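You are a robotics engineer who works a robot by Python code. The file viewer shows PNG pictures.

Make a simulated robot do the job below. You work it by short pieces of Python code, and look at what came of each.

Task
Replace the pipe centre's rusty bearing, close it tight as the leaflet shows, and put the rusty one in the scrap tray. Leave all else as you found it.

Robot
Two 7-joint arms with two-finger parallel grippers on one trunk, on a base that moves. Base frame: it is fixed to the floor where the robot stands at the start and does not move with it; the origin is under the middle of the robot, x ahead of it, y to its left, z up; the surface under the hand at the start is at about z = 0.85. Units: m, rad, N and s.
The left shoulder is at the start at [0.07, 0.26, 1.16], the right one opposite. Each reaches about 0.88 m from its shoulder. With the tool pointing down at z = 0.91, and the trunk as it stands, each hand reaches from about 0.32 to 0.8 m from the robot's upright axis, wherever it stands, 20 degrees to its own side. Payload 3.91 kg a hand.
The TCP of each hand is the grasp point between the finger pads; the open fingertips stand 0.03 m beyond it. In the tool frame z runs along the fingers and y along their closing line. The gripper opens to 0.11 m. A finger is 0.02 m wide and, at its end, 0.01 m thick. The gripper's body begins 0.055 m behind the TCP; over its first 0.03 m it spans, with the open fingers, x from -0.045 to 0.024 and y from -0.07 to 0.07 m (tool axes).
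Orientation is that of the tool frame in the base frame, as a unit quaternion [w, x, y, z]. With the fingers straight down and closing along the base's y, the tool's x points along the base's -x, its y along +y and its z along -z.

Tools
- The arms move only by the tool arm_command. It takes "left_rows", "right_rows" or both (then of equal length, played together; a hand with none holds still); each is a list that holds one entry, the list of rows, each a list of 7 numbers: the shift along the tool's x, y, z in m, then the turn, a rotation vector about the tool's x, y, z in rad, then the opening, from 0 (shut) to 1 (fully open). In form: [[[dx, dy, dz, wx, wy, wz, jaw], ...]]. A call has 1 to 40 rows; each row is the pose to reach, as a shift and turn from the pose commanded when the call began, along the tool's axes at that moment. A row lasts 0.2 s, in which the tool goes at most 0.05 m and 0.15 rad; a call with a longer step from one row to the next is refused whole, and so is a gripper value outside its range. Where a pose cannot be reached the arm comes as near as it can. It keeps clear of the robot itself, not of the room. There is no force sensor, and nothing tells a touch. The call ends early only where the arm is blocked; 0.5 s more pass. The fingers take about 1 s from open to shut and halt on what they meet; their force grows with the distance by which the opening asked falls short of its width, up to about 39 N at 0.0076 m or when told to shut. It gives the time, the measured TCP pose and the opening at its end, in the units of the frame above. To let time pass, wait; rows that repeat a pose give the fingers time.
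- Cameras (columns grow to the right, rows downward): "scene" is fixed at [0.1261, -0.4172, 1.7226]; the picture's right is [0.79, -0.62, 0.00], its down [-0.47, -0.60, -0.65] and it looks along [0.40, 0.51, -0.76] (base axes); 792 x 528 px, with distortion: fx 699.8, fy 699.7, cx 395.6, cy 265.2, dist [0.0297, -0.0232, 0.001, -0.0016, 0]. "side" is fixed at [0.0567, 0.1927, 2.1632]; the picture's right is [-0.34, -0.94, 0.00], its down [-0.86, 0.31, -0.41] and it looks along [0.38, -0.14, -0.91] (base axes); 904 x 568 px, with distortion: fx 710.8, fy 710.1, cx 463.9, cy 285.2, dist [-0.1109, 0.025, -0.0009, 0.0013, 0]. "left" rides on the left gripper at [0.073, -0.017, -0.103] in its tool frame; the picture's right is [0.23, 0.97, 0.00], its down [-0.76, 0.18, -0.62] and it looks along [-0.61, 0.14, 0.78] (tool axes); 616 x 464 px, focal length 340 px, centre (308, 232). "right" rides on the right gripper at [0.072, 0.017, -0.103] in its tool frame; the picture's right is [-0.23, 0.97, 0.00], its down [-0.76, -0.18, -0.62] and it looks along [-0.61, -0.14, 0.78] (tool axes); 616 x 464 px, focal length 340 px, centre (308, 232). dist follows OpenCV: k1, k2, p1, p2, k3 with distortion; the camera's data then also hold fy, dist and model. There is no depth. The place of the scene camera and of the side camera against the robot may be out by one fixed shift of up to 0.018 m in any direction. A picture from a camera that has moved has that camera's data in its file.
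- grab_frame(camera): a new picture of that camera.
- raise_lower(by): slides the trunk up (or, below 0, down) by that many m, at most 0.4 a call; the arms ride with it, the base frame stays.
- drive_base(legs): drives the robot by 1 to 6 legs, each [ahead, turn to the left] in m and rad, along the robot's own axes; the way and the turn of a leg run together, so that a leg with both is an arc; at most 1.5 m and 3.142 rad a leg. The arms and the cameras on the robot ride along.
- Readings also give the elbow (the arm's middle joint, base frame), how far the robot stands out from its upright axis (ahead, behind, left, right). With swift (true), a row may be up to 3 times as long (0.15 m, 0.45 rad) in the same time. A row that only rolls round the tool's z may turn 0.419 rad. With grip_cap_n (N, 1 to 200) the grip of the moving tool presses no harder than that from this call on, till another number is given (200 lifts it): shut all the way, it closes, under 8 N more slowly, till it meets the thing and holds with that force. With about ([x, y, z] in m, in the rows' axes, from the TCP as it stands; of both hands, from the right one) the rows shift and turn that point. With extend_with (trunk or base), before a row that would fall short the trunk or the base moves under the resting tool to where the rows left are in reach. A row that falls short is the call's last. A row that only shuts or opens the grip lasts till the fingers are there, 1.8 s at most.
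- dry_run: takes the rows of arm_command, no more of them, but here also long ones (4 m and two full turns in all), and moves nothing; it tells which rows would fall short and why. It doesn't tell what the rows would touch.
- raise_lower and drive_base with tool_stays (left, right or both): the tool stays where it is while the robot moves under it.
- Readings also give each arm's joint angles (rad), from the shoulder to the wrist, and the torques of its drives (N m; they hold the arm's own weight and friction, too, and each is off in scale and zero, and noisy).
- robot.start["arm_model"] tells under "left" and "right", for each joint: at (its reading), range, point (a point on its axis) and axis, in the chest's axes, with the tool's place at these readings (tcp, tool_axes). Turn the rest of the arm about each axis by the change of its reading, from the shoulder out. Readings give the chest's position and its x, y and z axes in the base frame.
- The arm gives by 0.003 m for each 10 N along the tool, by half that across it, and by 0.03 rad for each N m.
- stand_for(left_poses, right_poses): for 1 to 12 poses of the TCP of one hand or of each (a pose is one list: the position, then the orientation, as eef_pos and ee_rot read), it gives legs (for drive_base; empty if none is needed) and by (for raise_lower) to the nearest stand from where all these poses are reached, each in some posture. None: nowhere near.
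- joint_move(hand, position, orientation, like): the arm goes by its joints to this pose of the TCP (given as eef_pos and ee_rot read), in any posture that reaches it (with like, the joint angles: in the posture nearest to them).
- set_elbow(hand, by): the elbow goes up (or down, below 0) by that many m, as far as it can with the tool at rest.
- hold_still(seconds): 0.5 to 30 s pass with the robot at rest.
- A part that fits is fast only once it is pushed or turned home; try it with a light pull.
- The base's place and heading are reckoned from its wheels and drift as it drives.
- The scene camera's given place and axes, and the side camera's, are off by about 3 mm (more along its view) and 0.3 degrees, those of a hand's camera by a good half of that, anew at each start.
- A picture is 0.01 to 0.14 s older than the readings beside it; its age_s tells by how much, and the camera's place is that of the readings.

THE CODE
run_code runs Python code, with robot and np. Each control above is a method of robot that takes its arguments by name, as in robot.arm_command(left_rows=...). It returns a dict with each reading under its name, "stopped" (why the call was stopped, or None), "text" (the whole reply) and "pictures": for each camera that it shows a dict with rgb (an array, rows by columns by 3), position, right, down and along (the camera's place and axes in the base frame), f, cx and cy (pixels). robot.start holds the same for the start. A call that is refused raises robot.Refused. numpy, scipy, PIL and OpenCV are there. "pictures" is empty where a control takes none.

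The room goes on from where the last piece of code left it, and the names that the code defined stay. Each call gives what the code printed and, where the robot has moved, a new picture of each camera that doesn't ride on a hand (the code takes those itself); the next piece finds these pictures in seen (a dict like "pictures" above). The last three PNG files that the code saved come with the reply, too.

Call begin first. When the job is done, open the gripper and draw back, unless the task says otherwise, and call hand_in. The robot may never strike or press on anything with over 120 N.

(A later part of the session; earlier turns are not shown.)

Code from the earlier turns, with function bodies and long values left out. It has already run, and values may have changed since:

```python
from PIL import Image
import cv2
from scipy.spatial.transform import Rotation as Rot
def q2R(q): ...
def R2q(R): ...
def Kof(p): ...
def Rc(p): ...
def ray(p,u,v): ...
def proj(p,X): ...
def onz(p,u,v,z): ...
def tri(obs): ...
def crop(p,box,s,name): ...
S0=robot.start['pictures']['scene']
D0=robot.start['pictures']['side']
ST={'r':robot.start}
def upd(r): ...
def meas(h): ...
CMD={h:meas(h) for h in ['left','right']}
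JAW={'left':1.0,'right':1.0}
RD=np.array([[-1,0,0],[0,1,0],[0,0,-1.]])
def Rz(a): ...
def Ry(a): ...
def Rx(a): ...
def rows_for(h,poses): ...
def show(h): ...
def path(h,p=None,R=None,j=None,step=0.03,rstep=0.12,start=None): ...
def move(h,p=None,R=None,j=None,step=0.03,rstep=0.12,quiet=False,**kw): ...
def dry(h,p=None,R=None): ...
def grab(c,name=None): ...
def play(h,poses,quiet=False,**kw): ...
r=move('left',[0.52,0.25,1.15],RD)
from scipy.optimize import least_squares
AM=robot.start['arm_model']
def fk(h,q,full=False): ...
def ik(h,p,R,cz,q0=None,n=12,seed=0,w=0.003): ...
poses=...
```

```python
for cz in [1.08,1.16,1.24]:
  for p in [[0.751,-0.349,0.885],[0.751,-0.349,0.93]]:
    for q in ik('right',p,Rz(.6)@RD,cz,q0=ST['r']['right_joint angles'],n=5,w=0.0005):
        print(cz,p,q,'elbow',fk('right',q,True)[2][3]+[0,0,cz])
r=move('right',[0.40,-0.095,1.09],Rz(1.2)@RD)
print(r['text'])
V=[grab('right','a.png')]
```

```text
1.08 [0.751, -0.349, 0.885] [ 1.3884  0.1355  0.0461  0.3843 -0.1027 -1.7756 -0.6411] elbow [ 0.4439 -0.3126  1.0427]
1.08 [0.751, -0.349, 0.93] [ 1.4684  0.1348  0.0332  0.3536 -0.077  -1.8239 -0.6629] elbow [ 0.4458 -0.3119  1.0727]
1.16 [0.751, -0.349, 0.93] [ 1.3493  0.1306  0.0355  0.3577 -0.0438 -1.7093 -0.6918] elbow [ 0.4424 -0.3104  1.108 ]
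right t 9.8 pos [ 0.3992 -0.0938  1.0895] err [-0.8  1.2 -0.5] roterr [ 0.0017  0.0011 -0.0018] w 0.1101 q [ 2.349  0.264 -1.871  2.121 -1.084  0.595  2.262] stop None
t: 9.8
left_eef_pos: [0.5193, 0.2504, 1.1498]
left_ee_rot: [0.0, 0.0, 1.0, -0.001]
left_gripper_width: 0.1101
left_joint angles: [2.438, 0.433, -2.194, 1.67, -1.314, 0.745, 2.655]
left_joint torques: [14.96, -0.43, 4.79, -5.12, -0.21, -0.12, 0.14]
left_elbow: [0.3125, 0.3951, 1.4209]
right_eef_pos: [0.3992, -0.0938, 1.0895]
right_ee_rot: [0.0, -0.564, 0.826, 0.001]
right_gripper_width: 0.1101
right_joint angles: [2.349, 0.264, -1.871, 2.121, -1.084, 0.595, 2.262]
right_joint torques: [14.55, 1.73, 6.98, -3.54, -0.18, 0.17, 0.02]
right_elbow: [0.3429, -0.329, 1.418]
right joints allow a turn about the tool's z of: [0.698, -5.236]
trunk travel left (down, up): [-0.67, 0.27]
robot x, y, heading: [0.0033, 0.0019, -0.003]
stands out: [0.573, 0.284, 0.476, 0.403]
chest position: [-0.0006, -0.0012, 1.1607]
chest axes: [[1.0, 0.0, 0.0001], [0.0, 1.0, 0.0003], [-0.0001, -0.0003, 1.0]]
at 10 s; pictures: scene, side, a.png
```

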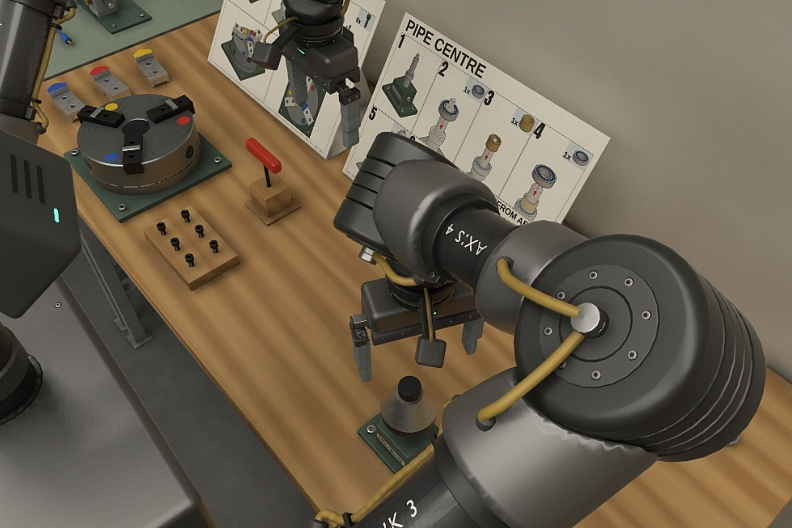

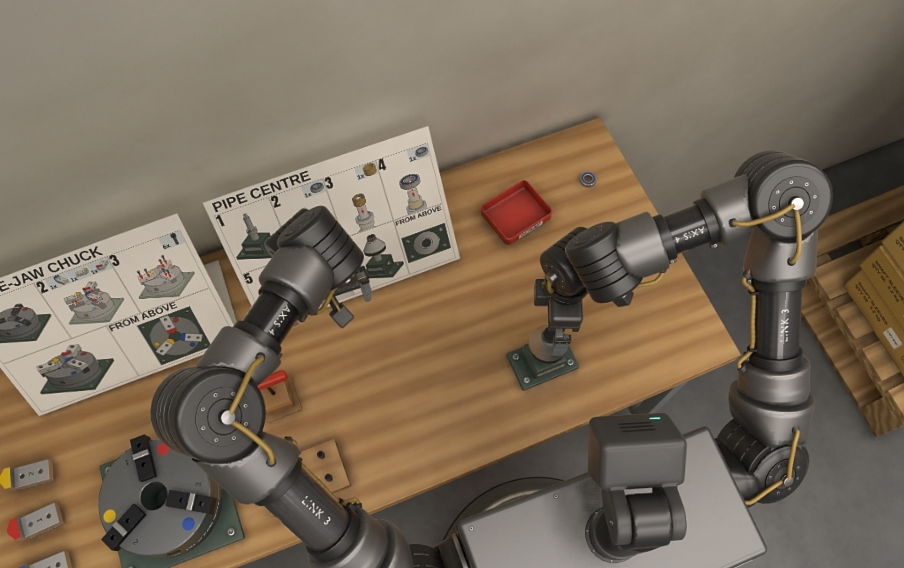

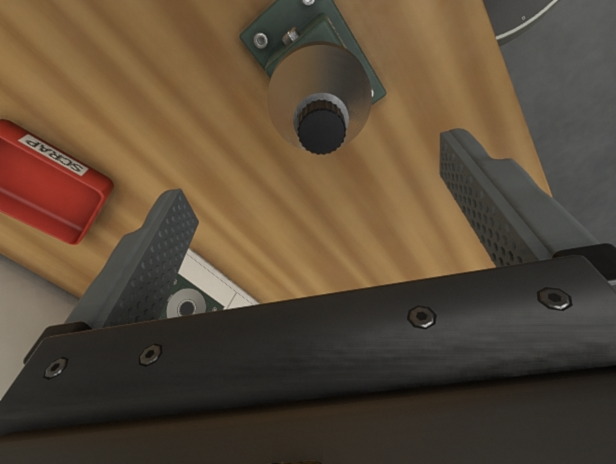

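```python
qn=ST['r']['right_joint angles']
for th in [0.0,0.25,0.4]:
  for cz in [1.16,1.08]:
    for p in [[0.751,-0.349,0.882],[0.751,-0.349,0.95],[0.725,-0.165,0.92]]:
        pc=Rz(-th)@np.array(p)
        s=ik('right',pc,Rz(0.3-th)@RD,cz,q0=qn,n=1,w=0.001)
        print(th,cz,p,s)
```

```text
0.0 1.16 [0.751, -0.349, 0.882] []
0.0 1.16 [0.751, -0.349, 0.95] []
0.0 1.16 [0.725, -0.165, 0.92] []
0.0 1.08 [0.751, -0.349, 0.882] []
0.0 1.08 [0.751, -0.349, 0.95] []
0.0 1.08 [0.725, -0.165, 0.92] []
0.25 1.16 [0.751, -0.349, 0.882] [array([ 1.6965,  0.52  , -2.4073,  0.5854, -1.1799,  0.6934,  1.6813])]
0.25 1.16 [0.751, -0.349, 0.95] [array([ 1.8434,  0.5021, -2.5396,  0.6384, -1.2188,  0.8026,  1.6857])]
0.25 1.16 [0.725, -0.165, 0.92] [array([ 1.823 ,  0.3813, -2.2282,  0.9711, -1.2247,  0.505 ,  2.1219])]
0.25 1.08 [0.751, -0.349, 0.882] [array([ 1.8629,  0.4922, -2.5656,  0.6311, -1.2305,  0.8307,  1.6755])]
0.25 1.08 [0.751, -0.349, 0.95] []
0.25 1.08 [0.725, -0.165, 0.92] [array([ 1.9876,  0.3324, -2.3653,  0.9714, -1.2475,  0.684 ,  2.1132])]
0.4 1.16 [0.751, -0.349, 0.882] [array([ 1.7692,  0.8664, -2.2117,  0.868 , -1.2689,  0.4099,  1.6939])]
0.4 1.16 [0.751, -0.349, 0.95] [array([ 1.9545,  0.8337, -2.3704,  0.8924, -1.3282,  0.5144,  1.6897])]
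0.4 1.16 [0.725, -0.165, 0.92] [array([ 1.8899,  0.6708, -2.2052,  1.2325, -1.2414,  0.3753,  2.2156])]
0.4 1.08 [0.751, -0.349, 0.882] [array([ 1.9838,  0.8229, -2.4004,  0.8892, -1.3378,  0.5381,  1.6843])]
0.4 1.08 [0.751, -0.349, 0.95] [array([ 2.1096,  0.7345, -2.5656,  0.809 , -1.4104,  0.6986,  1.6024])]
0.4 1.08 [0.725, -0.165, 0.92] [array([ 2.0799,  0.6167, -2.3385,  1.229 , -1.2799,  0.5352,  2.2022])]
at 10 s; pictures: none, as the robot has not moved
```

```python
r=move('right',[0.50,-0.42,1.10],Rz(0.3)@RD)
r=upd(robot.drive_base(legs=[[0.0,0.4]]))
print(r['text'])
for h in CMD: CMD[h]=meas(h)
dry('right',[0.745,-0.349,0.95],Rz(0.3)@RD)
```

```text
right t 12.7 pos [ 0.5005 -0.4207  1.1002] err [ 0.5 -0.7  0.2] roterr [ 0.0014  0.0043 -0.0029] w 0.1101 q [ 2.477  0.745 -2.407  1.689 -1.368  0.6    2.004] stop None
t: 14.7
left_eef_pos: [0.3768, 0.4374, 1.1507]
left_ee_rot: [0.0, -0.201, 0.98, -0.001]
left_gripper_width: 0.1101
left_joint angles: [2.44, 0.433, -2.194, 1.667, -1.318, 0.747, 2.651]
left_joint torques: [15.26, -0.97, 4.86, -4.76, -0.26, -0.05, 0.16]
left_elbow: [0.1309, 0.4903, 1.42]
right_eef_pos: [0.6269, -0.188, 1.1003]
right_ee_rot: [-0.001, -0.345, 0.939, -0.001]
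right_gripper_width: 0.1101
right_joint angles: [2.477, 0.744, -2.407, 1.688, -1.368, 0.6, 2.002]
right_joint torques: [15.08, -9.07, 7.42, -3.24, -0.28, 0.09, 0.08]
right_elbow: [0.4453, -0.3556, 1.3783]
trunk travel left (down, up): [-0.67, 0.27]
robot x, y, heading: [-0.0005, -0.0002, 0.404]
stands out: [0.573, 0.284, 0.477, 0.584]
chest position: [0.0006, 0.0018, 1.1597]
chest axes: [[0.9188, 0.3948, -0.0003], [-0.3948, 0.9188, -0.0009], [-0.0001, 0.0009, 1.0]]
every row is in reach
at 15 s; pictures: scene, side
```

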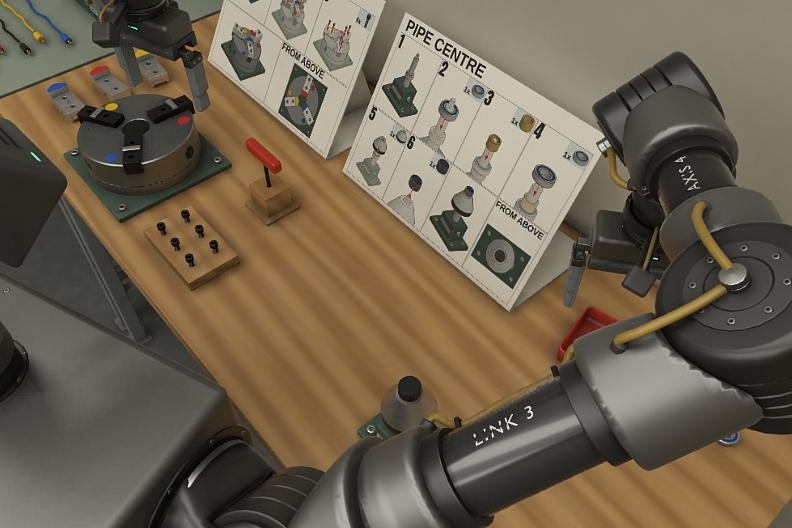

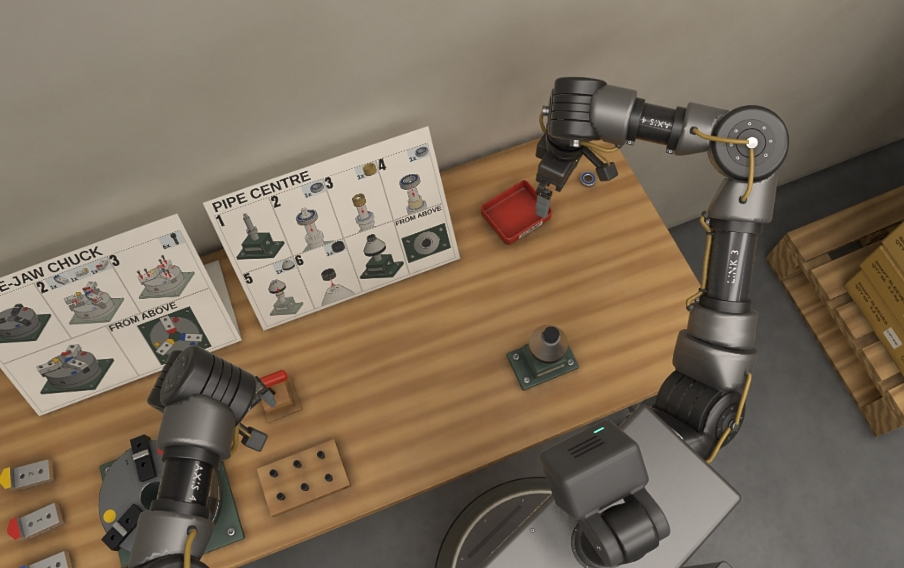

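```python
r=move('right',[0.745,-0.349,0.95],Rz(0.3)@RD)
B=[grab('right','a.png')]
r=move('right',[0.745,-0.349,0.95],Rz(1.8)@RD,rstep=0.3)
B.append(grab('right','b.png'))
```

```text
right t 17.1 pos [ 0.7442 -0.3502  0.9491] err [-0.8 -1.2 -0.9] roterr [0.0034 0.0046 0.001 ] w 0.1101 q [ 2.002  0.864 -2.428  0.976 -1.29   0.52   1.74 ] stop None
right t 18.6 pos [ 0.7448 -0.3506  0.9491] err [-0.2 -1.6 -0.9] roterr [ 0.0072 -0.0006 -0.001 ] w 0.1101 q [ 2.012  0.86  -2.449  0.984 -1.272  0.531  0.253] stop None
at 19 s; pictures: scene, side, a.png, b.png
```

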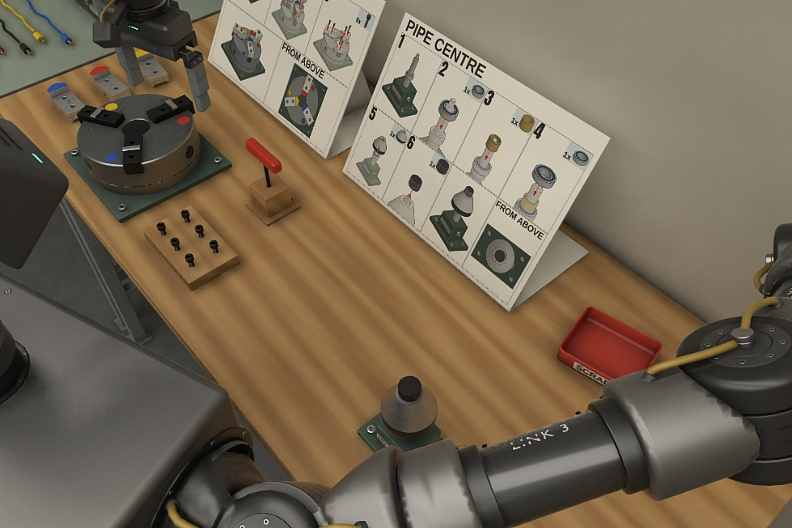

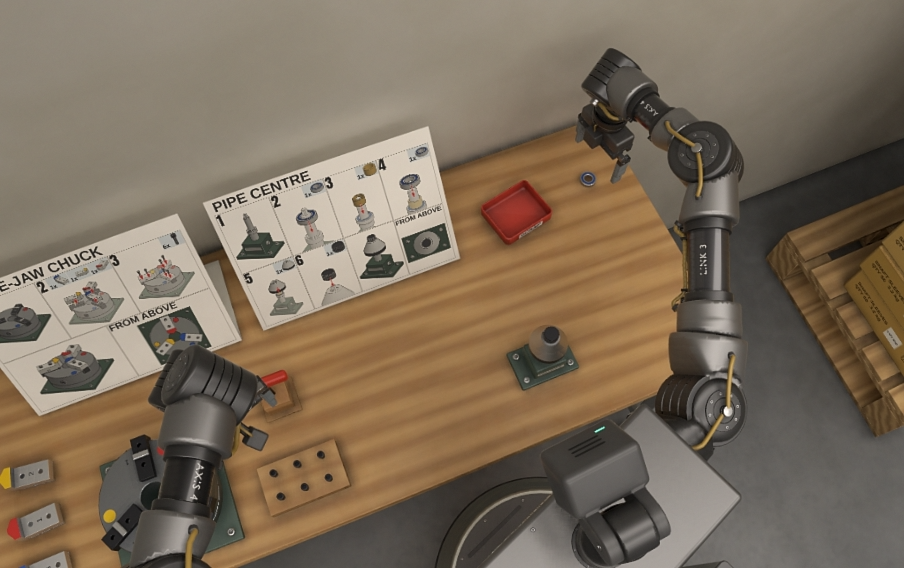

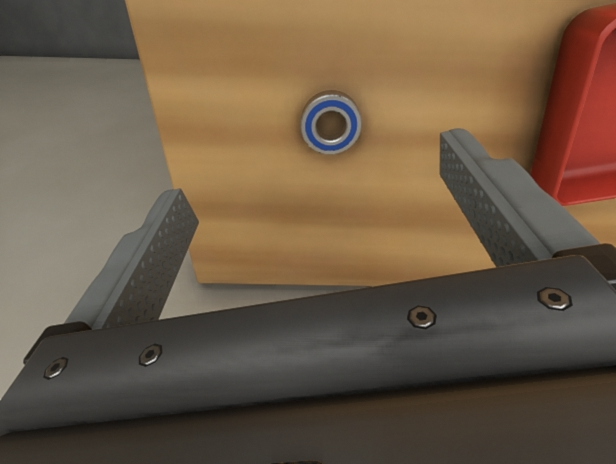

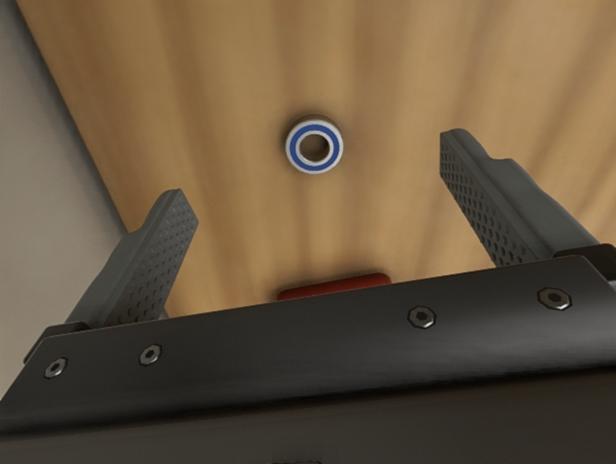

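```python
def onz_many(p,uv,z):
    d=np.array(p.get('dist',np.zeros(5)),float)
    x=cv2.undistortPoints(np.array(uv,float).reshape(-1,1,2),Kof(p),d).reshape(-1,2)
    r=np.c_[x,np.ones(len(x))]@Rc(p).T;o=np.array(p['position'])
    return o+r*((z-o[2])/r[:,2])[:,None]
def bluepix(p,box):
    im=p['rgb'].astype(float);x0,y0,x1,y1=box;s=im[y0:y1,x0:x1]
    m=(s[...,2]-s[...,0]>25)
    v,u=np.nonzero(m);return np.c_[u+x0,v+y0].astype(float)
def fitring(obs,x0):
    def f(x):
        return np.concatenate([np.linalg.norm(onz_many(p,uv,x[2])[:,:2]-x[:2],axis=1)-x[3] for p,uv in obs])*1000
    o=least_squares(f,x0,x_scale=0.001);return o.x,np.std(o.fun)
obs=[(B[0],bluepix(B[0],(290,85,370,165))),(B[1],bluepix(B[1],(275,105,355,185)))]
print(fitring(obs,[.75,-.35,.86,.013]))
print(tri([(B[0],331,125),(B[1],314.5,147)]))
crop(B[0],(281,75,381,175),8,'a.png');crop(B[1],(264,95,364,195),8,'b.png')
```

```text
(array([ 0.7411, -0.3373,  0.863 ,  0.013 ]), np.float64(1.071266753072811))
(array([ 0.7409, -0.3371,  0.8613]), [0.0001813192391187151, 0.00018131923911865442])
at 19 s; pictures: a.png, b.png
```

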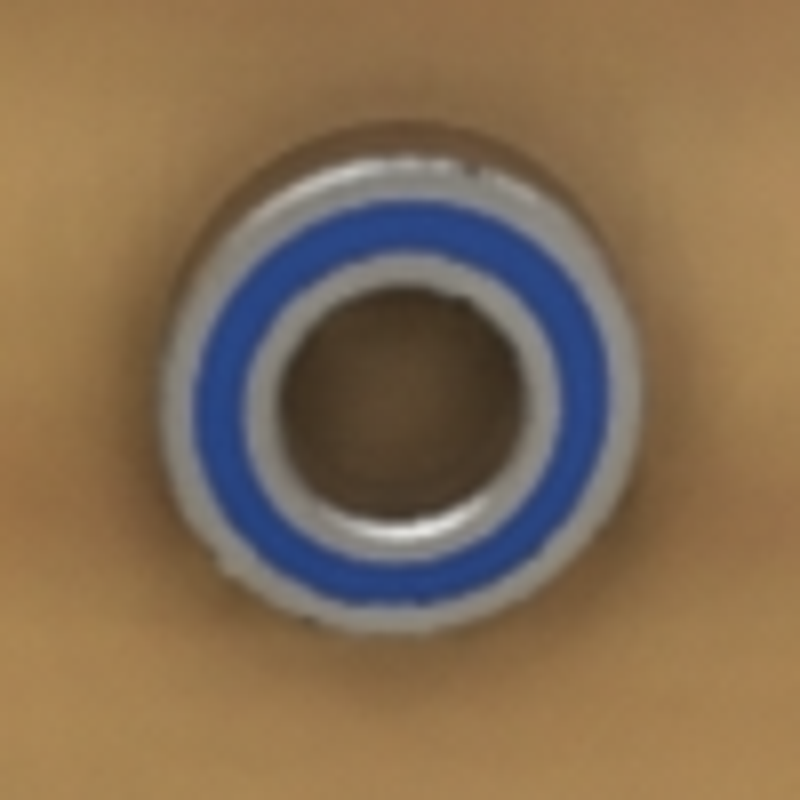

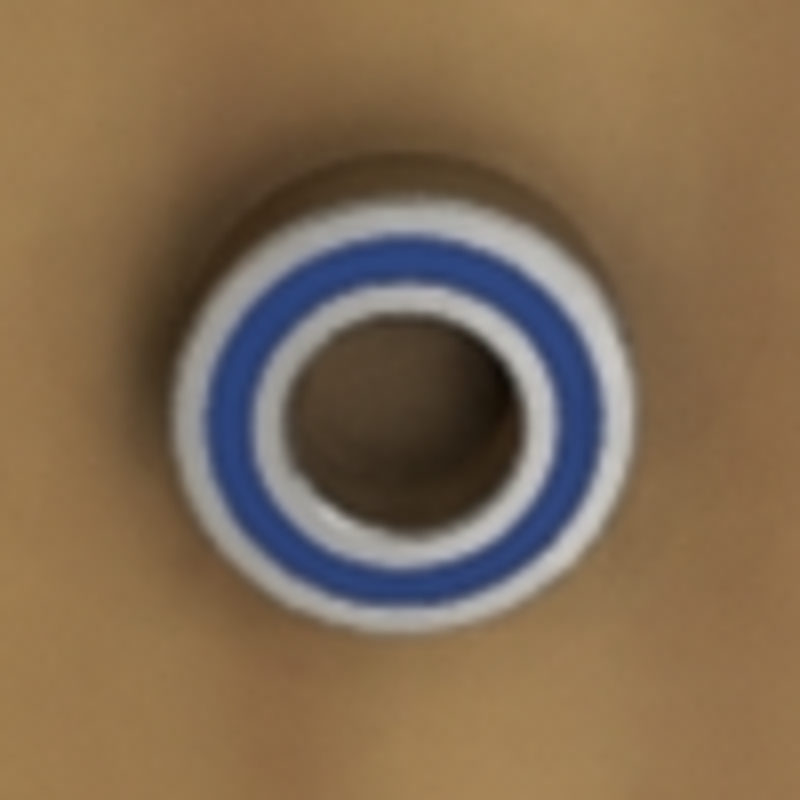

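```python
r=move('right',[0.7412,-0.3368,0.91],Rz(0.5)@RD,j=0.55,rstep=0.14)
B.append(grab('right','a.png'))
obs.append((B[2],bluepix(B[2],(250,100,390,260))))
print(fitring(obs,[.75,-.35,.86,.013]));print(fitring(obs[2:],[.75,-.35,.86,.013]))
r=move('right',[0.7412,-0.3368,0.886],step=0.008)
B.append(grab('right','b.png'))
print(r['right_joint torques'])
```

```text
right t 21.1 pos [ 0.7407 -0.3371  0.9089] err [-0.5 -0.3 -1.1] roterr [ 0.0019  0.0005 -0.0028] w 0.0603 q [ 1.833  0.918 -2.133  0.981 -1.363  0.328  1.532] stop None
(array([ 0.741 , -0.3372,  0.8624,  0.013 ]), np.float64(1.0738266423901148))
(array([ 0.6685, -0.3565,  1.0107,  0.    ]), np.float64(1.6090577048541803e-06))
right t 22.0 pos [ 0.7404 -0.3364  0.8858] err [-0.8  0.4 -0.2] roterr [ 0.0014  0.0024 -0.0028] w 0.0603 q [ 1.777  0.922 -2.115  0.981 -1.319  0.314  1.545] stop None
[17.67, -3.17, 6.99, -1.58, -0.19, 0.04, 0.05]
at 22 s; pictures: scene, side, a.png, b.png
```

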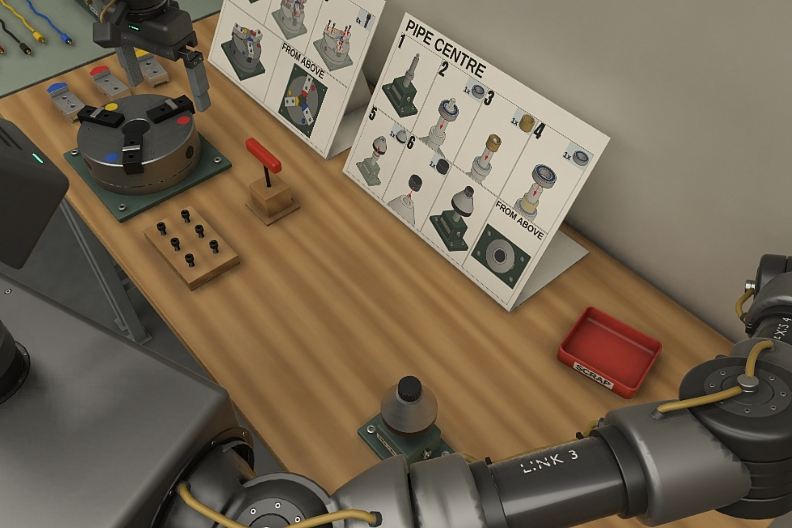

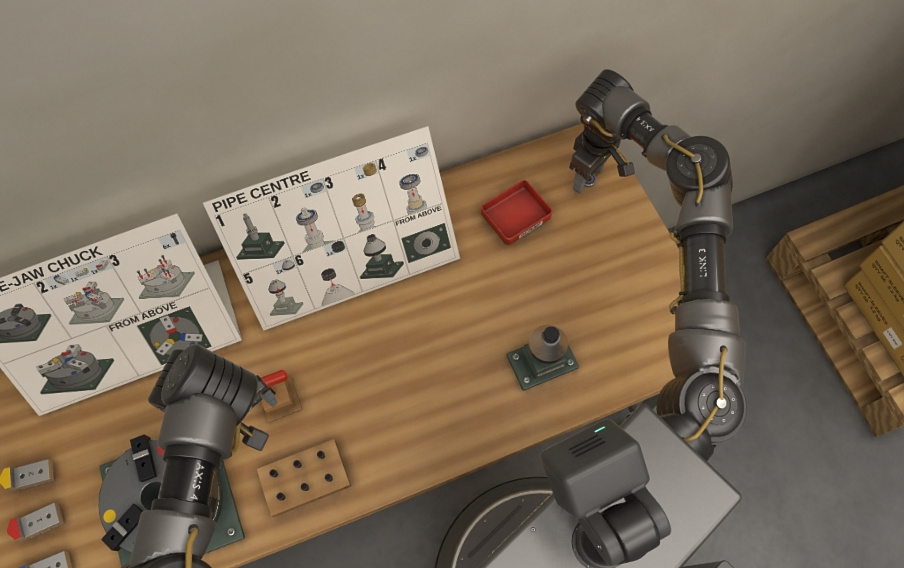

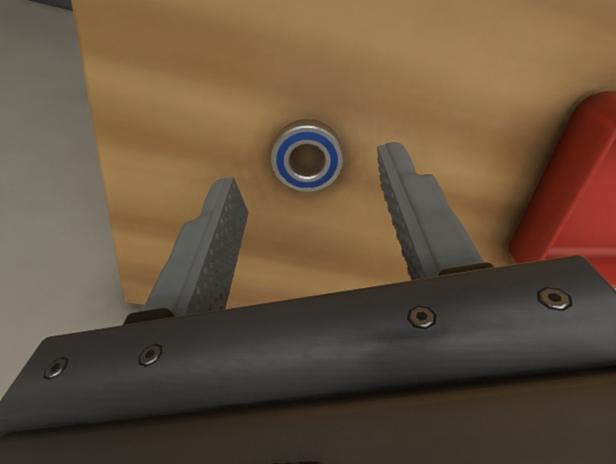

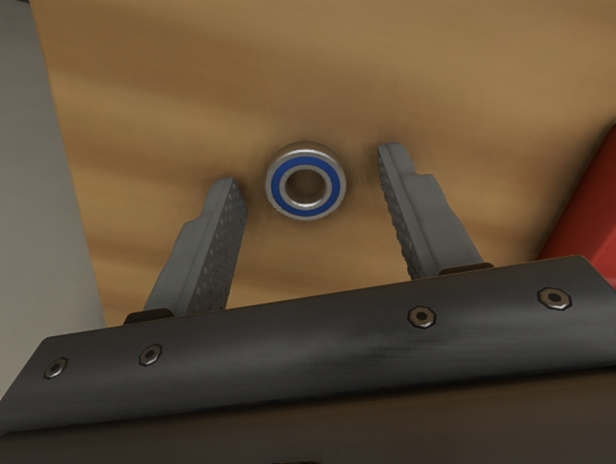

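```python
def grip(h,j,cap=None,quiet=False):
    kw={} if cap is None else {'grip_cap_n':cap}
    p,R=CMD[h]
    return play(h,[(p,R,j),(p,R,j)],quiet=quiet,**kw)
r=move('right',[0.7415,-0.337,0.8835],step=0.003);print(r['right_joint torques'])
r=grip('right',0,cap=25)
g=grab('right');
r=move('right',[0.7415,-0.337,0.93],step=0.015)
g2=grab('right')
crop(g,(226,110,386,250),6,'a.png');crop(g2,(226,110,386,250),6,'b.png')
```

```text
right t 22.5 pos [ 0.7414 -0.3381  0.8824] err [-0.1 -1.1 -1.1] roterr [0.0019 0.0005 0.0011] w 0.0603 q [ 1.772  0.918 -2.117  0.972 -1.314  0.318  1.539] stop None
[17.76, -3.67, 6.8, -1.51, -0.31, 0.03, 0.08]
right t 24.1 pos [ 0.7398 -0.3382  0.8813] err [-1.7 -1.2 -2.2] roterr [0.0039 0.001  0.0011] w 0.0339 q [ 1.77   0.92  -2.115  0.974 -1.316  0.318  1.539] stop None
right t 25.3 pos [ 0.74   -0.3373  0.93  ] err [-1.5 -0.3  0. ] roterr [0.0039 0.001  0.0011] w 0.0339 q [ 1.892  0.902 -2.183  0.976 -1.382  0.365  1.524] stop None
at 25 s; pictures: scene, side, a.png, b.png
```

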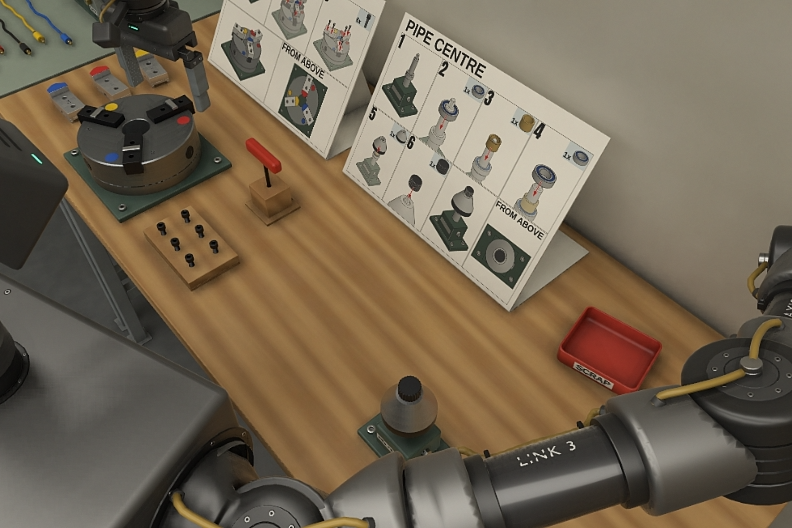

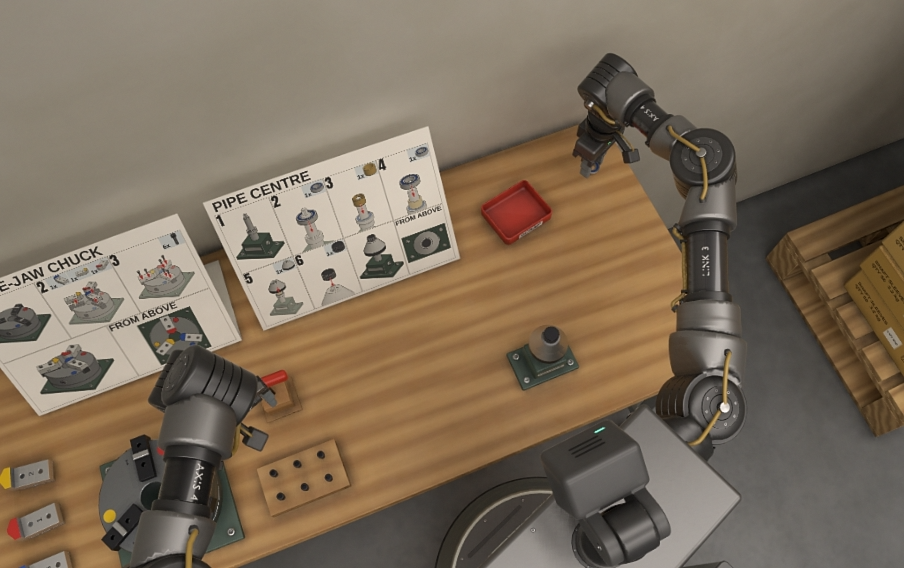

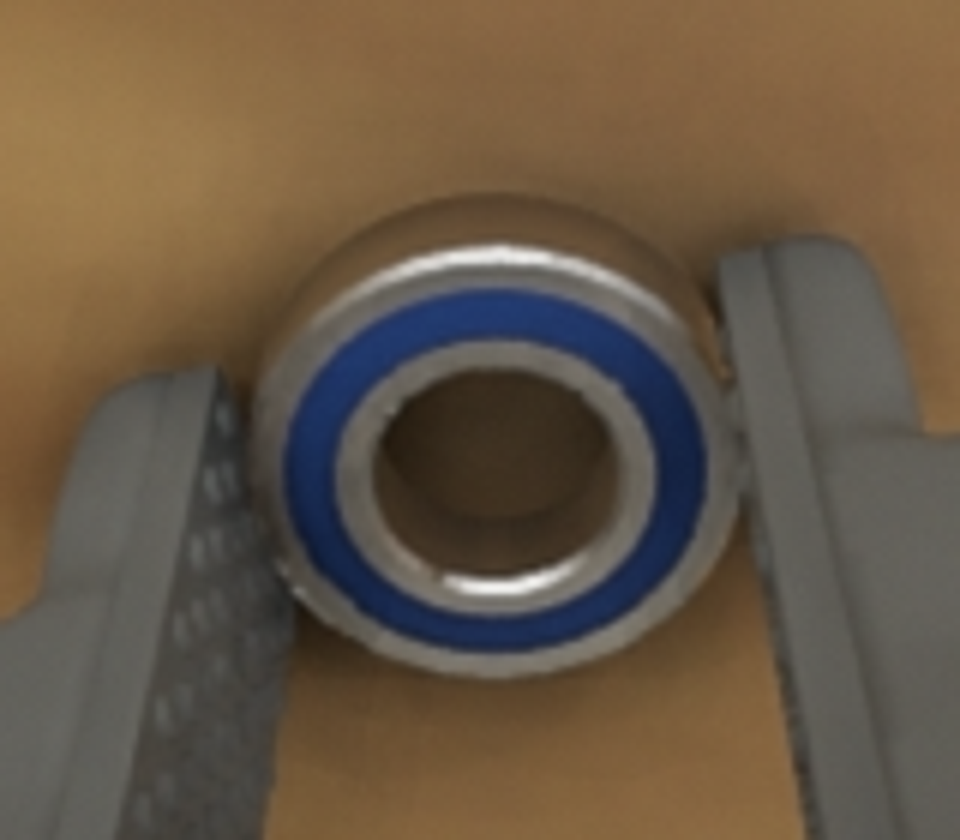

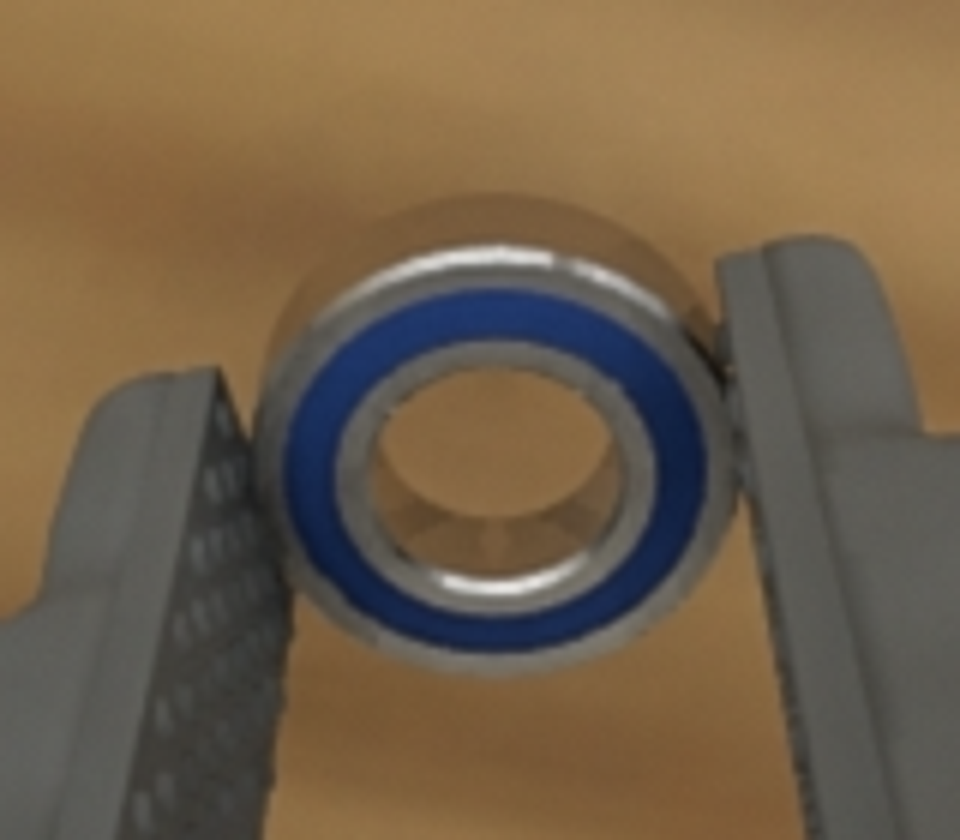

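```python
r=move('right',[0.70,-0.33,1.02]);r=move('right',[0.62,-0.15,1.10],Rz(0.9)@RD)
r=upd(robot.drive_base(legs=[[0.0,-0.404]]))
print(r['text'])
for h in CMD: CMD[h]=meas(h)
NB=np.array([0.56,-0.31])
r=move('right',[*NB,0.90],Rz(0.5)@RD)
for z in [0.887,0.8845,0.883]:
    r=move('right',[*NB,z],step=0.006);print(r['right_joint torques'])
g=grab('right','a.png')
```

```text
right t 27.2 pos [ 0.7003 -0.3299  1.0205] err [0.3 0.1 0.5] roterr [0.0039 0.001  0.0011] w 0.0339 q [ 2.231  0.948 -2.351  1.26  -1.48   0.417  1.663] stop None
right t 30.1 pos [ 0.6194 -0.1493  1.0993] err [-0.6  0.7 -0.7] roterr [ 0.0027 -0.0009 -0.0022] w 0.0339 q [ 2.416  0.703 -2.297  1.703 -1.384  0.59   1.902] stop None
t: 32.1
left_eef_pos: [0.5202, 0.2491, 1.1509]
left_ee_rot: [0.0, 0.003, 1.0, -0.001]
left_gripper_width: 0.1101
left_joint angles: [2.44, 0.435, -2.192, 1.669, -1.319, 0.745, 2.651]
left_joint torques: [14.49, -0.55, 4.57, -4.93, -0.26, -0.1, 0.15]
left_elbow: [0.3126, 0.3954, 1.4206]
right_eef_pos: [0.5083, -0.3862, 1.0992]
right_ee_rot: [-0.001, -0.242, 0.97, 0.002]
right_gripper_width: 0.0339
right_joint angles: [2.412, 0.703, -2.295, 1.703, -1.384, 0.588, 1.902]
right_joint torques: [16.47, -6.86, 7.71, -3.43, -0.22, 0.11, 0.03]
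right_elbow: [0.2867, -0.4873, 1.373]
trunk travel left (down, up): [-0.67, 0.27]
robot x, y, heading: [-0.0011, 0.0016, -0.008]
stands out: [0.573, 0.284, 0.476, 0.572]
chest position: [-0.0, -0.0006, 1.1599]
chest axes: [[1.0, -0.0037, -0.0001], [0.0037, 1.0, 0.0008], [0.0001, -0.0008, 1.0]]
right t 34.3 pos [ 0.5605 -0.3084  0.9003] err [0.5 1.6 0.3] roterr [-0.0009 -0.0044 -0.0028] w 0.0339 q [ 1.923  0.574 -2.211  1.637 -1.108  0.262  2.101] stop None
right t 35.2 pos [ 0.5609 -0.3093  0.8884] err [0.9 0.7 1.4] roterr [ 0.001  -0.0039 -0.0028] w 0.0339 q [ 1.897  0.574 -2.213  1.63  -1.094  0.243  2.096] stop None
[20.01, -2.34, 7.7, -1.93, -0.17, -0.03, -0.03]
right t 35.7 pos [ 0.5599 -0.3091  0.8858] err [-0.1  0.9  1.3] roterr [ 0.001  -0.0039 -0.0028] w 0.0339 q [ 1.892  0.574 -2.213  1.627 -1.091  0.239  2.096] stop None
[20.4, -2.05, 7.9, -1.32, -0.17, -0.04, 0.05]
right t 36.2 pos [ 0.561  -0.3086  0.8832] err [1.  1.4 0.2] roterr [ 0.001  -0.0039 -0.0028] w 0.0339 q [ 1.888  0.572 -2.213  1.625 -1.089  0.237  2.094] stop None
[20.08, -2.36, 7.97, -1.42, -0.21, 0.04, 0.09]
at 36 s; pictures: scene, side, a.png
```

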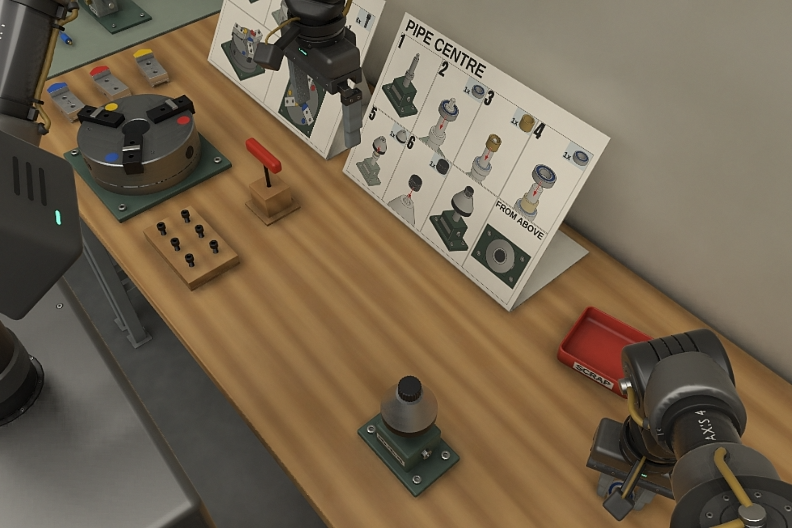

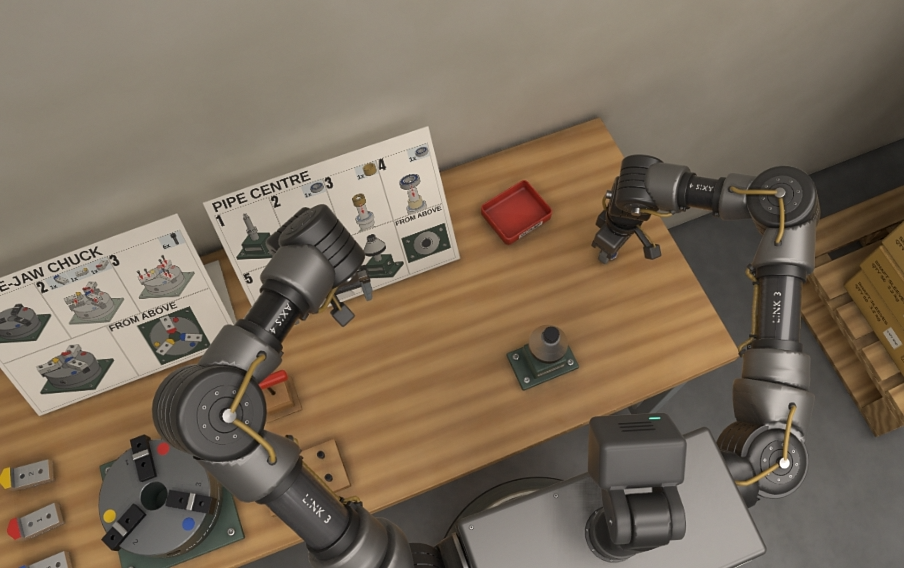

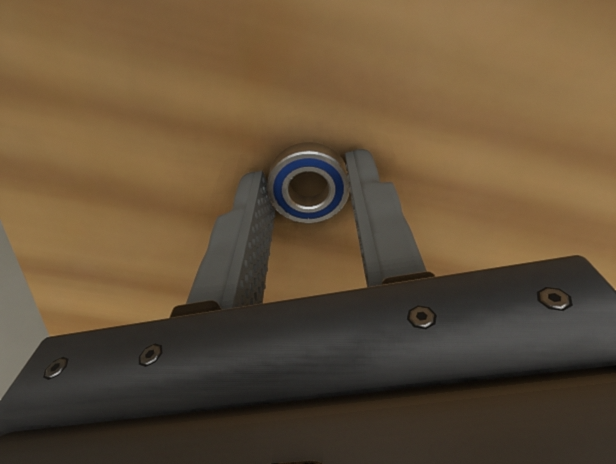

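```python
for z in [0.882,0.881,0.880]:
    r=move('right',[*NB,z],step=0.006);print(r['right_joint torques'])
r=move('right',[*NB,0.8815])
r=grip('right',0.5)
g=grab('right','a.png')
r=move('right',[*NB,0.96],step=0.02)
g=grab('right','b.png')
```

```text
right t 36.5 pos [ 0.5611 -0.3086  0.8831] err [1.1 1.4 1.1] roterr [ 0.001  -0.0039 -0.0028] w 0.0339 q [ 1.888  0.572 -2.213  1.623 -1.089  0.237  2.094] stop None
[19.9, -2.62, 7.7, -1.94, -0.16, 0.03, 0.0]
right t 36.8 pos [ 0.5612 -0.3086  0.8829] err [1.2 1.4 1.9] roterr [ 0.001  -0.0039 -0.0028] w 0.0339 q [ 1.887  0.572 -2.213  1.621 -1.089  0.237  2.093] stop None
[18.66, -2.48, 7.64, -1.4, -0.03, 0.0, 0.01]
right t 37.1 pos [ 0.5612 -0.3086  0.8829] err [1.2 1.4 2.9] roterr [ 0.001  -0.0039 -0.0028] w 0.0339 q [ 1.887  0.572 -2.213  1.62  -1.089  0.239  2.091] stop None
[17.2, -2.81, 7.19, -1.32, -0.1, 0.02, 0.01]
right t 37.6 pos [ 0.5608 -0.3081  0.8829] err [0.8 1.9 1.4] roterr [ 0.001  -0.0039 -0.0028] w 0.0339 q [ 1.887  0.572 -2.211  1.625 -1.091  0.236  2.096] stop None
right t 38.6 pos [ 0.56   -0.3085  0.8819] err [0.  1.5 0.4] roterr [ 0.001  -0.0039 -0.0028] w 0.055 q [ 1.885  0.572 -2.213  1.623 -1.089  0.234  2.094] stop None
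right t 40.0 pos [ 0.5603 -0.3088  0.9591] err [ 0.3  1.2 -0.9] roterr [ 0.001  -0.0039 -0.0028] w 0.055 q [ 2.023  0.583 -2.161  1.644 -1.215  0.346  2.084] stop None
at 40 s; pictures: scene, side, a.png, b.png
```

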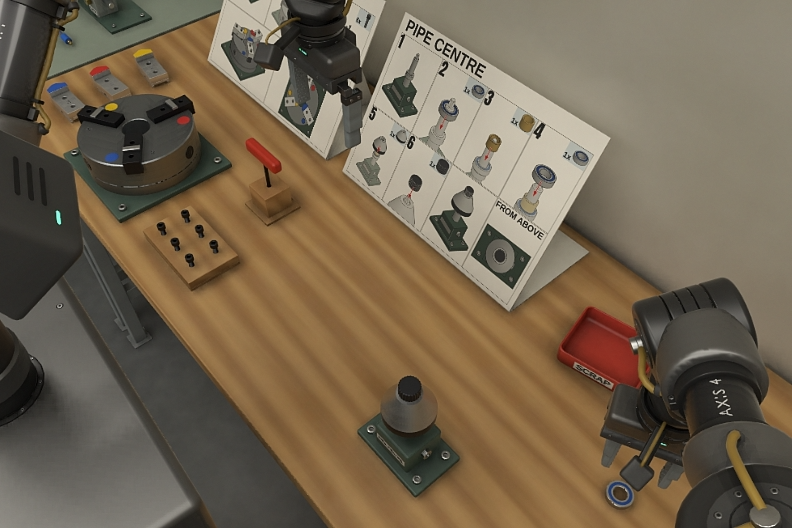

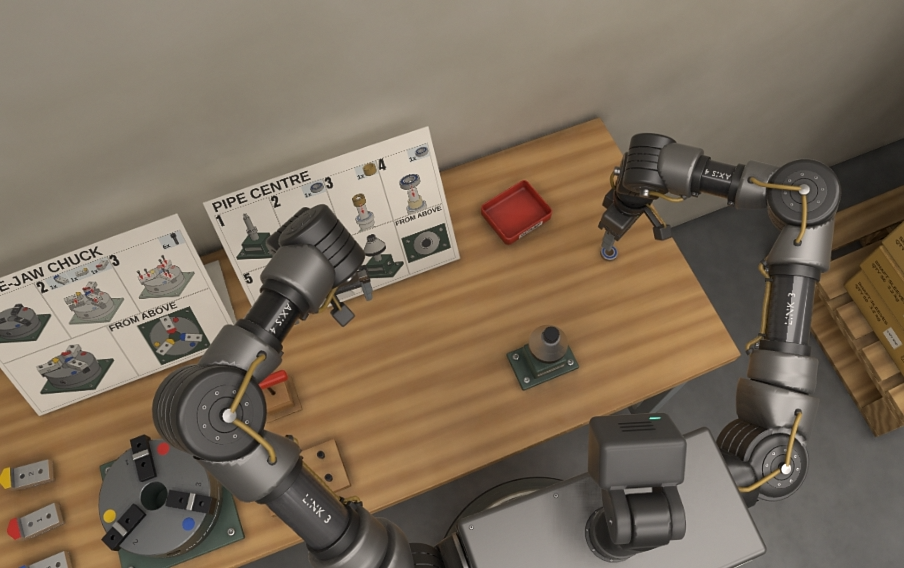

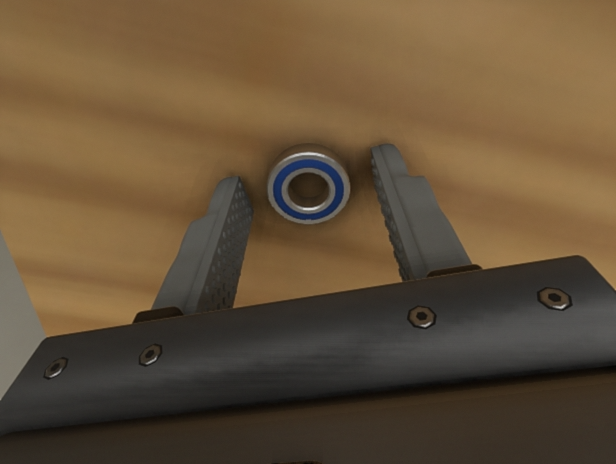

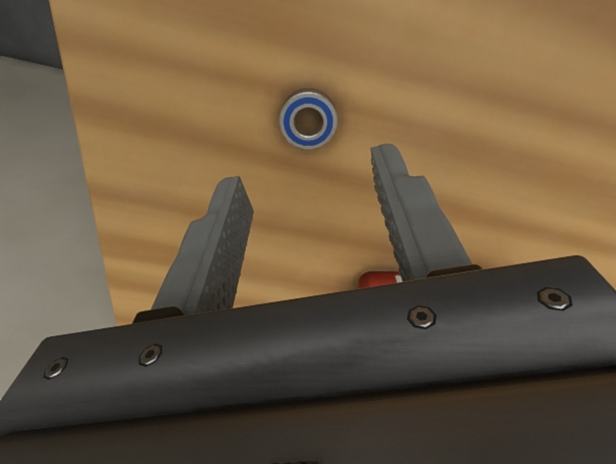

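```python
print('key',tri([(S0,264,155),(D0,264,382)]))
C=np.array([0.397,-0.09])
CAML=np.array([0.073,-0.017,-0.103])
def obs_pose(phi,d,zc,pitch,roll=0):
    # camera at azimuth phi from centre, looking back at it
    R=Rz(phi+np.pi)@Ry(-(np.pi/2-pitch))@RD@Rz(roll)
    c=np.array([C[0]+d*np.cos(phi),C[1]+d*np.sin(phi),zc])
    return c-R@CAML,R
for phi in [60,80,100,120]:
    p,R=obs_pose(np.radians(phi),0.27,1.0,np.radians(25))
    print(phi,p,R[:,2])
    for q in ik('left',p,R,1.16,q0=ST['r']['left_joint angles'],n=5,w=0.001):
        print('   ',q,'elbow',fk('left',q,True)[2][3]+[0,0,1.16])
```

```text
key (array([0.5008, 0.4018, 0.9725]), [0.001964755768971293, 0.001964755768971375])
60 [0.4846 0.0278 1.0226] [-0.4532 -0.7849 -0.4226]
    [ 1.5321  0.5205 -1.5209  1.6218 -0.7671  0.8414  0.9587] elbow [0.4132 0.4217 1.1483]
80 [0.4391 0.0506 1.0226] [-0.1574 -0.8925 -0.4226]
    [ 1.3236  0.7488 -1.2649  2.07   -0.7143  0.3539  1.2845] elbow [0.3603 0.4963 1.0964]
100 [0.3884 0.0565 1.0226] [ 0.1574 -0.8925 -0.4226]
    [ 1.3321  0.8572 -1.3441  2.4638 -0.5823 -0.205   1.5974] elbow [0.3342 0.5266 1.1029]
120 [0.3388 0.0448 1.0226] [ 0.4532 -0.7849 -0.4226]
at 40 s; pictures: none, as the robot has not moved
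```

```python
pO,RO=obs_pose(np.radians(70),0.27,1.0,np.radians(25))
dry('left',pO+[0,0.04,0.08],RO)
r=move('left',pO+[0,0.04,0.08],RO)
print(r['left_elbow'])
g=grab('left','a.png')
```

```text
every row is in reach
left t 43.9 pos [0.4641 0.0817 1.1034] err [1.259  0.5079 0.7692] roterr [ 0.0032 -0.0036  0.0004] w 0.1101 q [ 1.902  0.752 -1.892  1.902 -0.265  0.792  1.398] stop None
[0.3531, 0.4951, 1.2472]
at 44 s; pictures: scene, side, a.png
```

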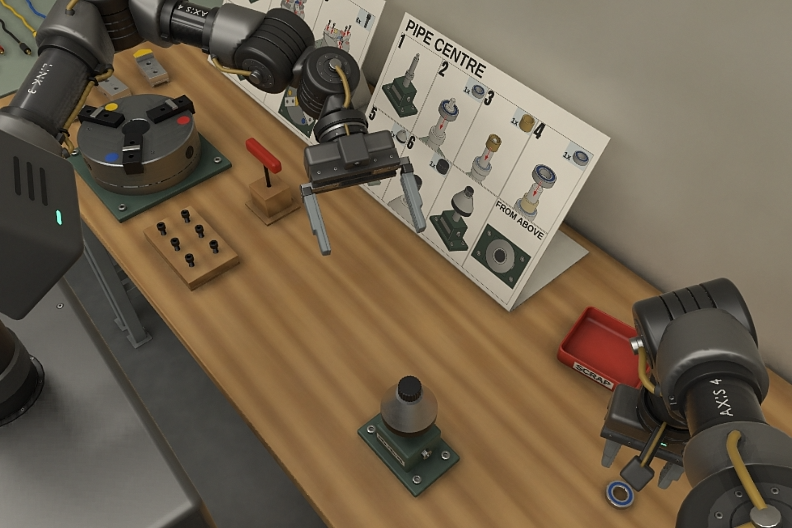

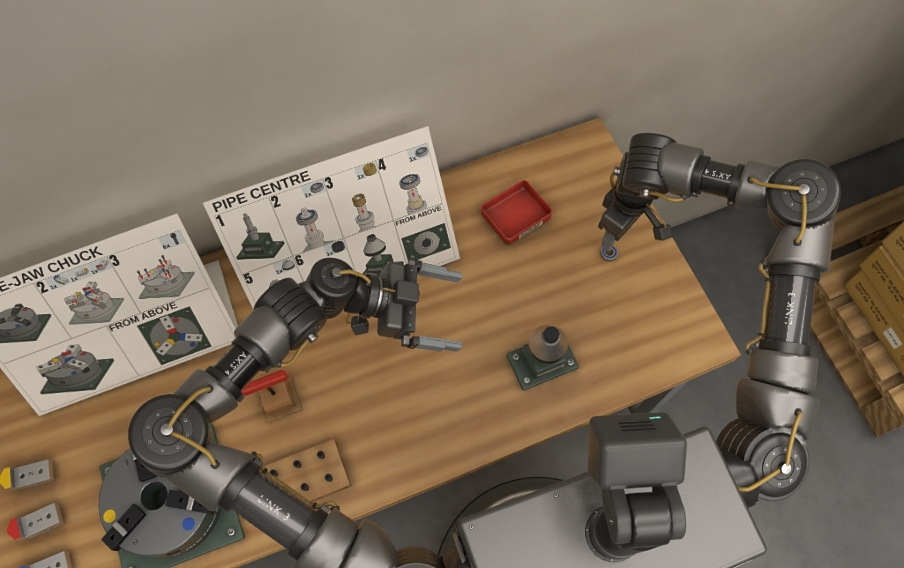

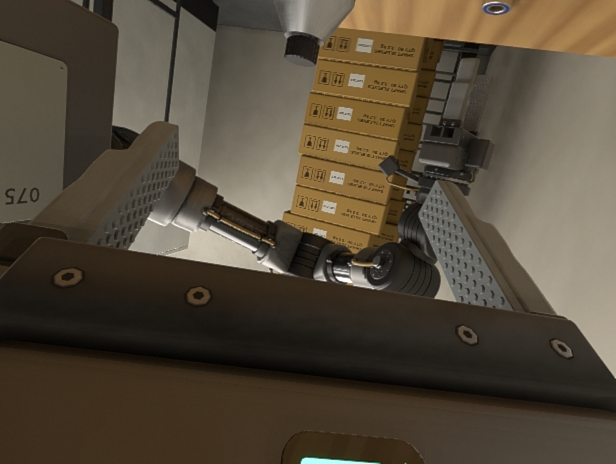

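```python
from PIL import ImageDraw
pO,RO=obs_pose(np.radians(70),0.265,0.99,np.radians(27))
r=move('left',pO,RO);print(r['left_elbow'])
def sideview(p,name,c=None,z0=0.87,z1=1.07,hw=0.07,s=5000,marks=True):
    c=C if c is None else np.array(c[:2])
    d=c-np.array(p['position'][:2]);d/=np.linalg.norm(d);e=np.array([d[1],-d[0]])
    W=int(2*hw*s);H=int((z1-z0)*s)
    a,b=np.meshgrid((np.arange(W)+.5)/s-hw,z1-(np.arange(H)+.5)/s)
    X=np.stack([c[0]+a*e[0],c[1]+a*e[1],b],-1).reshape(-1,3)
    Y=(X-p['position'])@Rc(p);uv=(Y[:,:2]/Y[:,2:]*p['f']+[p['cx'],p['cy']]).reshape(H,W,2).astype(np.float32)
    im=cv2.remap(p['rgb'],uv[...,0],uv[...,1],cv2.INTER_CUBIC)
    I=Image.fromarray(im);D=ImageDraw.Draw(I)
    if marks:
        for z in np.arange(np.ceil(z0*200)/200,z1,0.005):
            y=(z1-z)*s;big=abs(z*100-round(z*100))<.01
            D.line([(0,y),(25 if big else 12,y)],fill=(255,255,0));D.line([(W-(25 if big else 12),y),(W,y)],fill=(255,255,0))
            if big:D.text((28,y-5),'%.2f'%z,fill=(255,255,0))
        for x in np.arange(-0.1,0.101,0.005):
            u=(x+hw)*s;l=30 if abs(x)<1e-6 else (16 if abs(x*100-round(x*100))<.01 else 8)
            D.line([(u,0),(u,l)],fill=(255,255,0));D.line([(u,H-l),(u,H)],fill=(255,255,0))
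    if name:I.save(name)
    return I
def topview(p,name,c,z,hw=0.04,s=10000,radii=()):
    W=int(2*hw*s)
    a,b=np.meshgrid((np.arange(W)+.5)/s-hw,(np.arange(W)+.5)/s-hw)
    X=np.stack([c[0]-b,c[1]-a,np.full_like(a,z)],-1).reshape(-1,3)
    Y=(X-p['position'])@Rc(p);uv=(Y[:,:2]/Y[:,2:]*p['f']+[p['cx'],p['cy']]).reshape(W,W,2).astype(np.float32)
    I=Image.fromarray(cv2.remap(p['rgb'],uv[...,0],uv[...,1],cv2.INTER_CUBIC));D=ImageDraw.Draw(I)
    m=W/2;D.line([(m-8,m),(m+8,m)],fill=(0,255,0));D.line([(m,m-8),(m,m+8)],fill=(0,255,0))
    for rr in radii:
        for t in np.arange(0,360,10): D.arc([m-rr*s,m-rr*s,m+rr*s,m+rr*s],t,t+3,fill=(0,255,0))
    if name:I.save(name)
    return I
def montage(ims,name,cols=None):
    cols=cols or len(ims);w=max(i.width for i in ims);h=max(i.height for i in ims)
    M=Image.new('RGB',(w*cols,h*((len(ims)+cols-1)//cols)))
    for k,i in enumerate(ims):M.paste(i,((k%cols)*w,(k//cols)*h))
    M.save(name)
L0=grab('left','a.png');sideview(L0,'b.png',z0=0.85,z1=1.05)
```

```text
left t 45.8 pos [0.4621 0.0368 1.0082] err [ 1.2133  0.9775 -0.0825] roterr [-0.0014 -0.0038 -0.0003] w 0.1101 q [ 1.752  0.621 -1.963  1.883 -0.229  0.62   1.274] stop None
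[0.3919, 0.4567, 1.207]
at 46 s; pictures: scene, side, a.png, b.png
```

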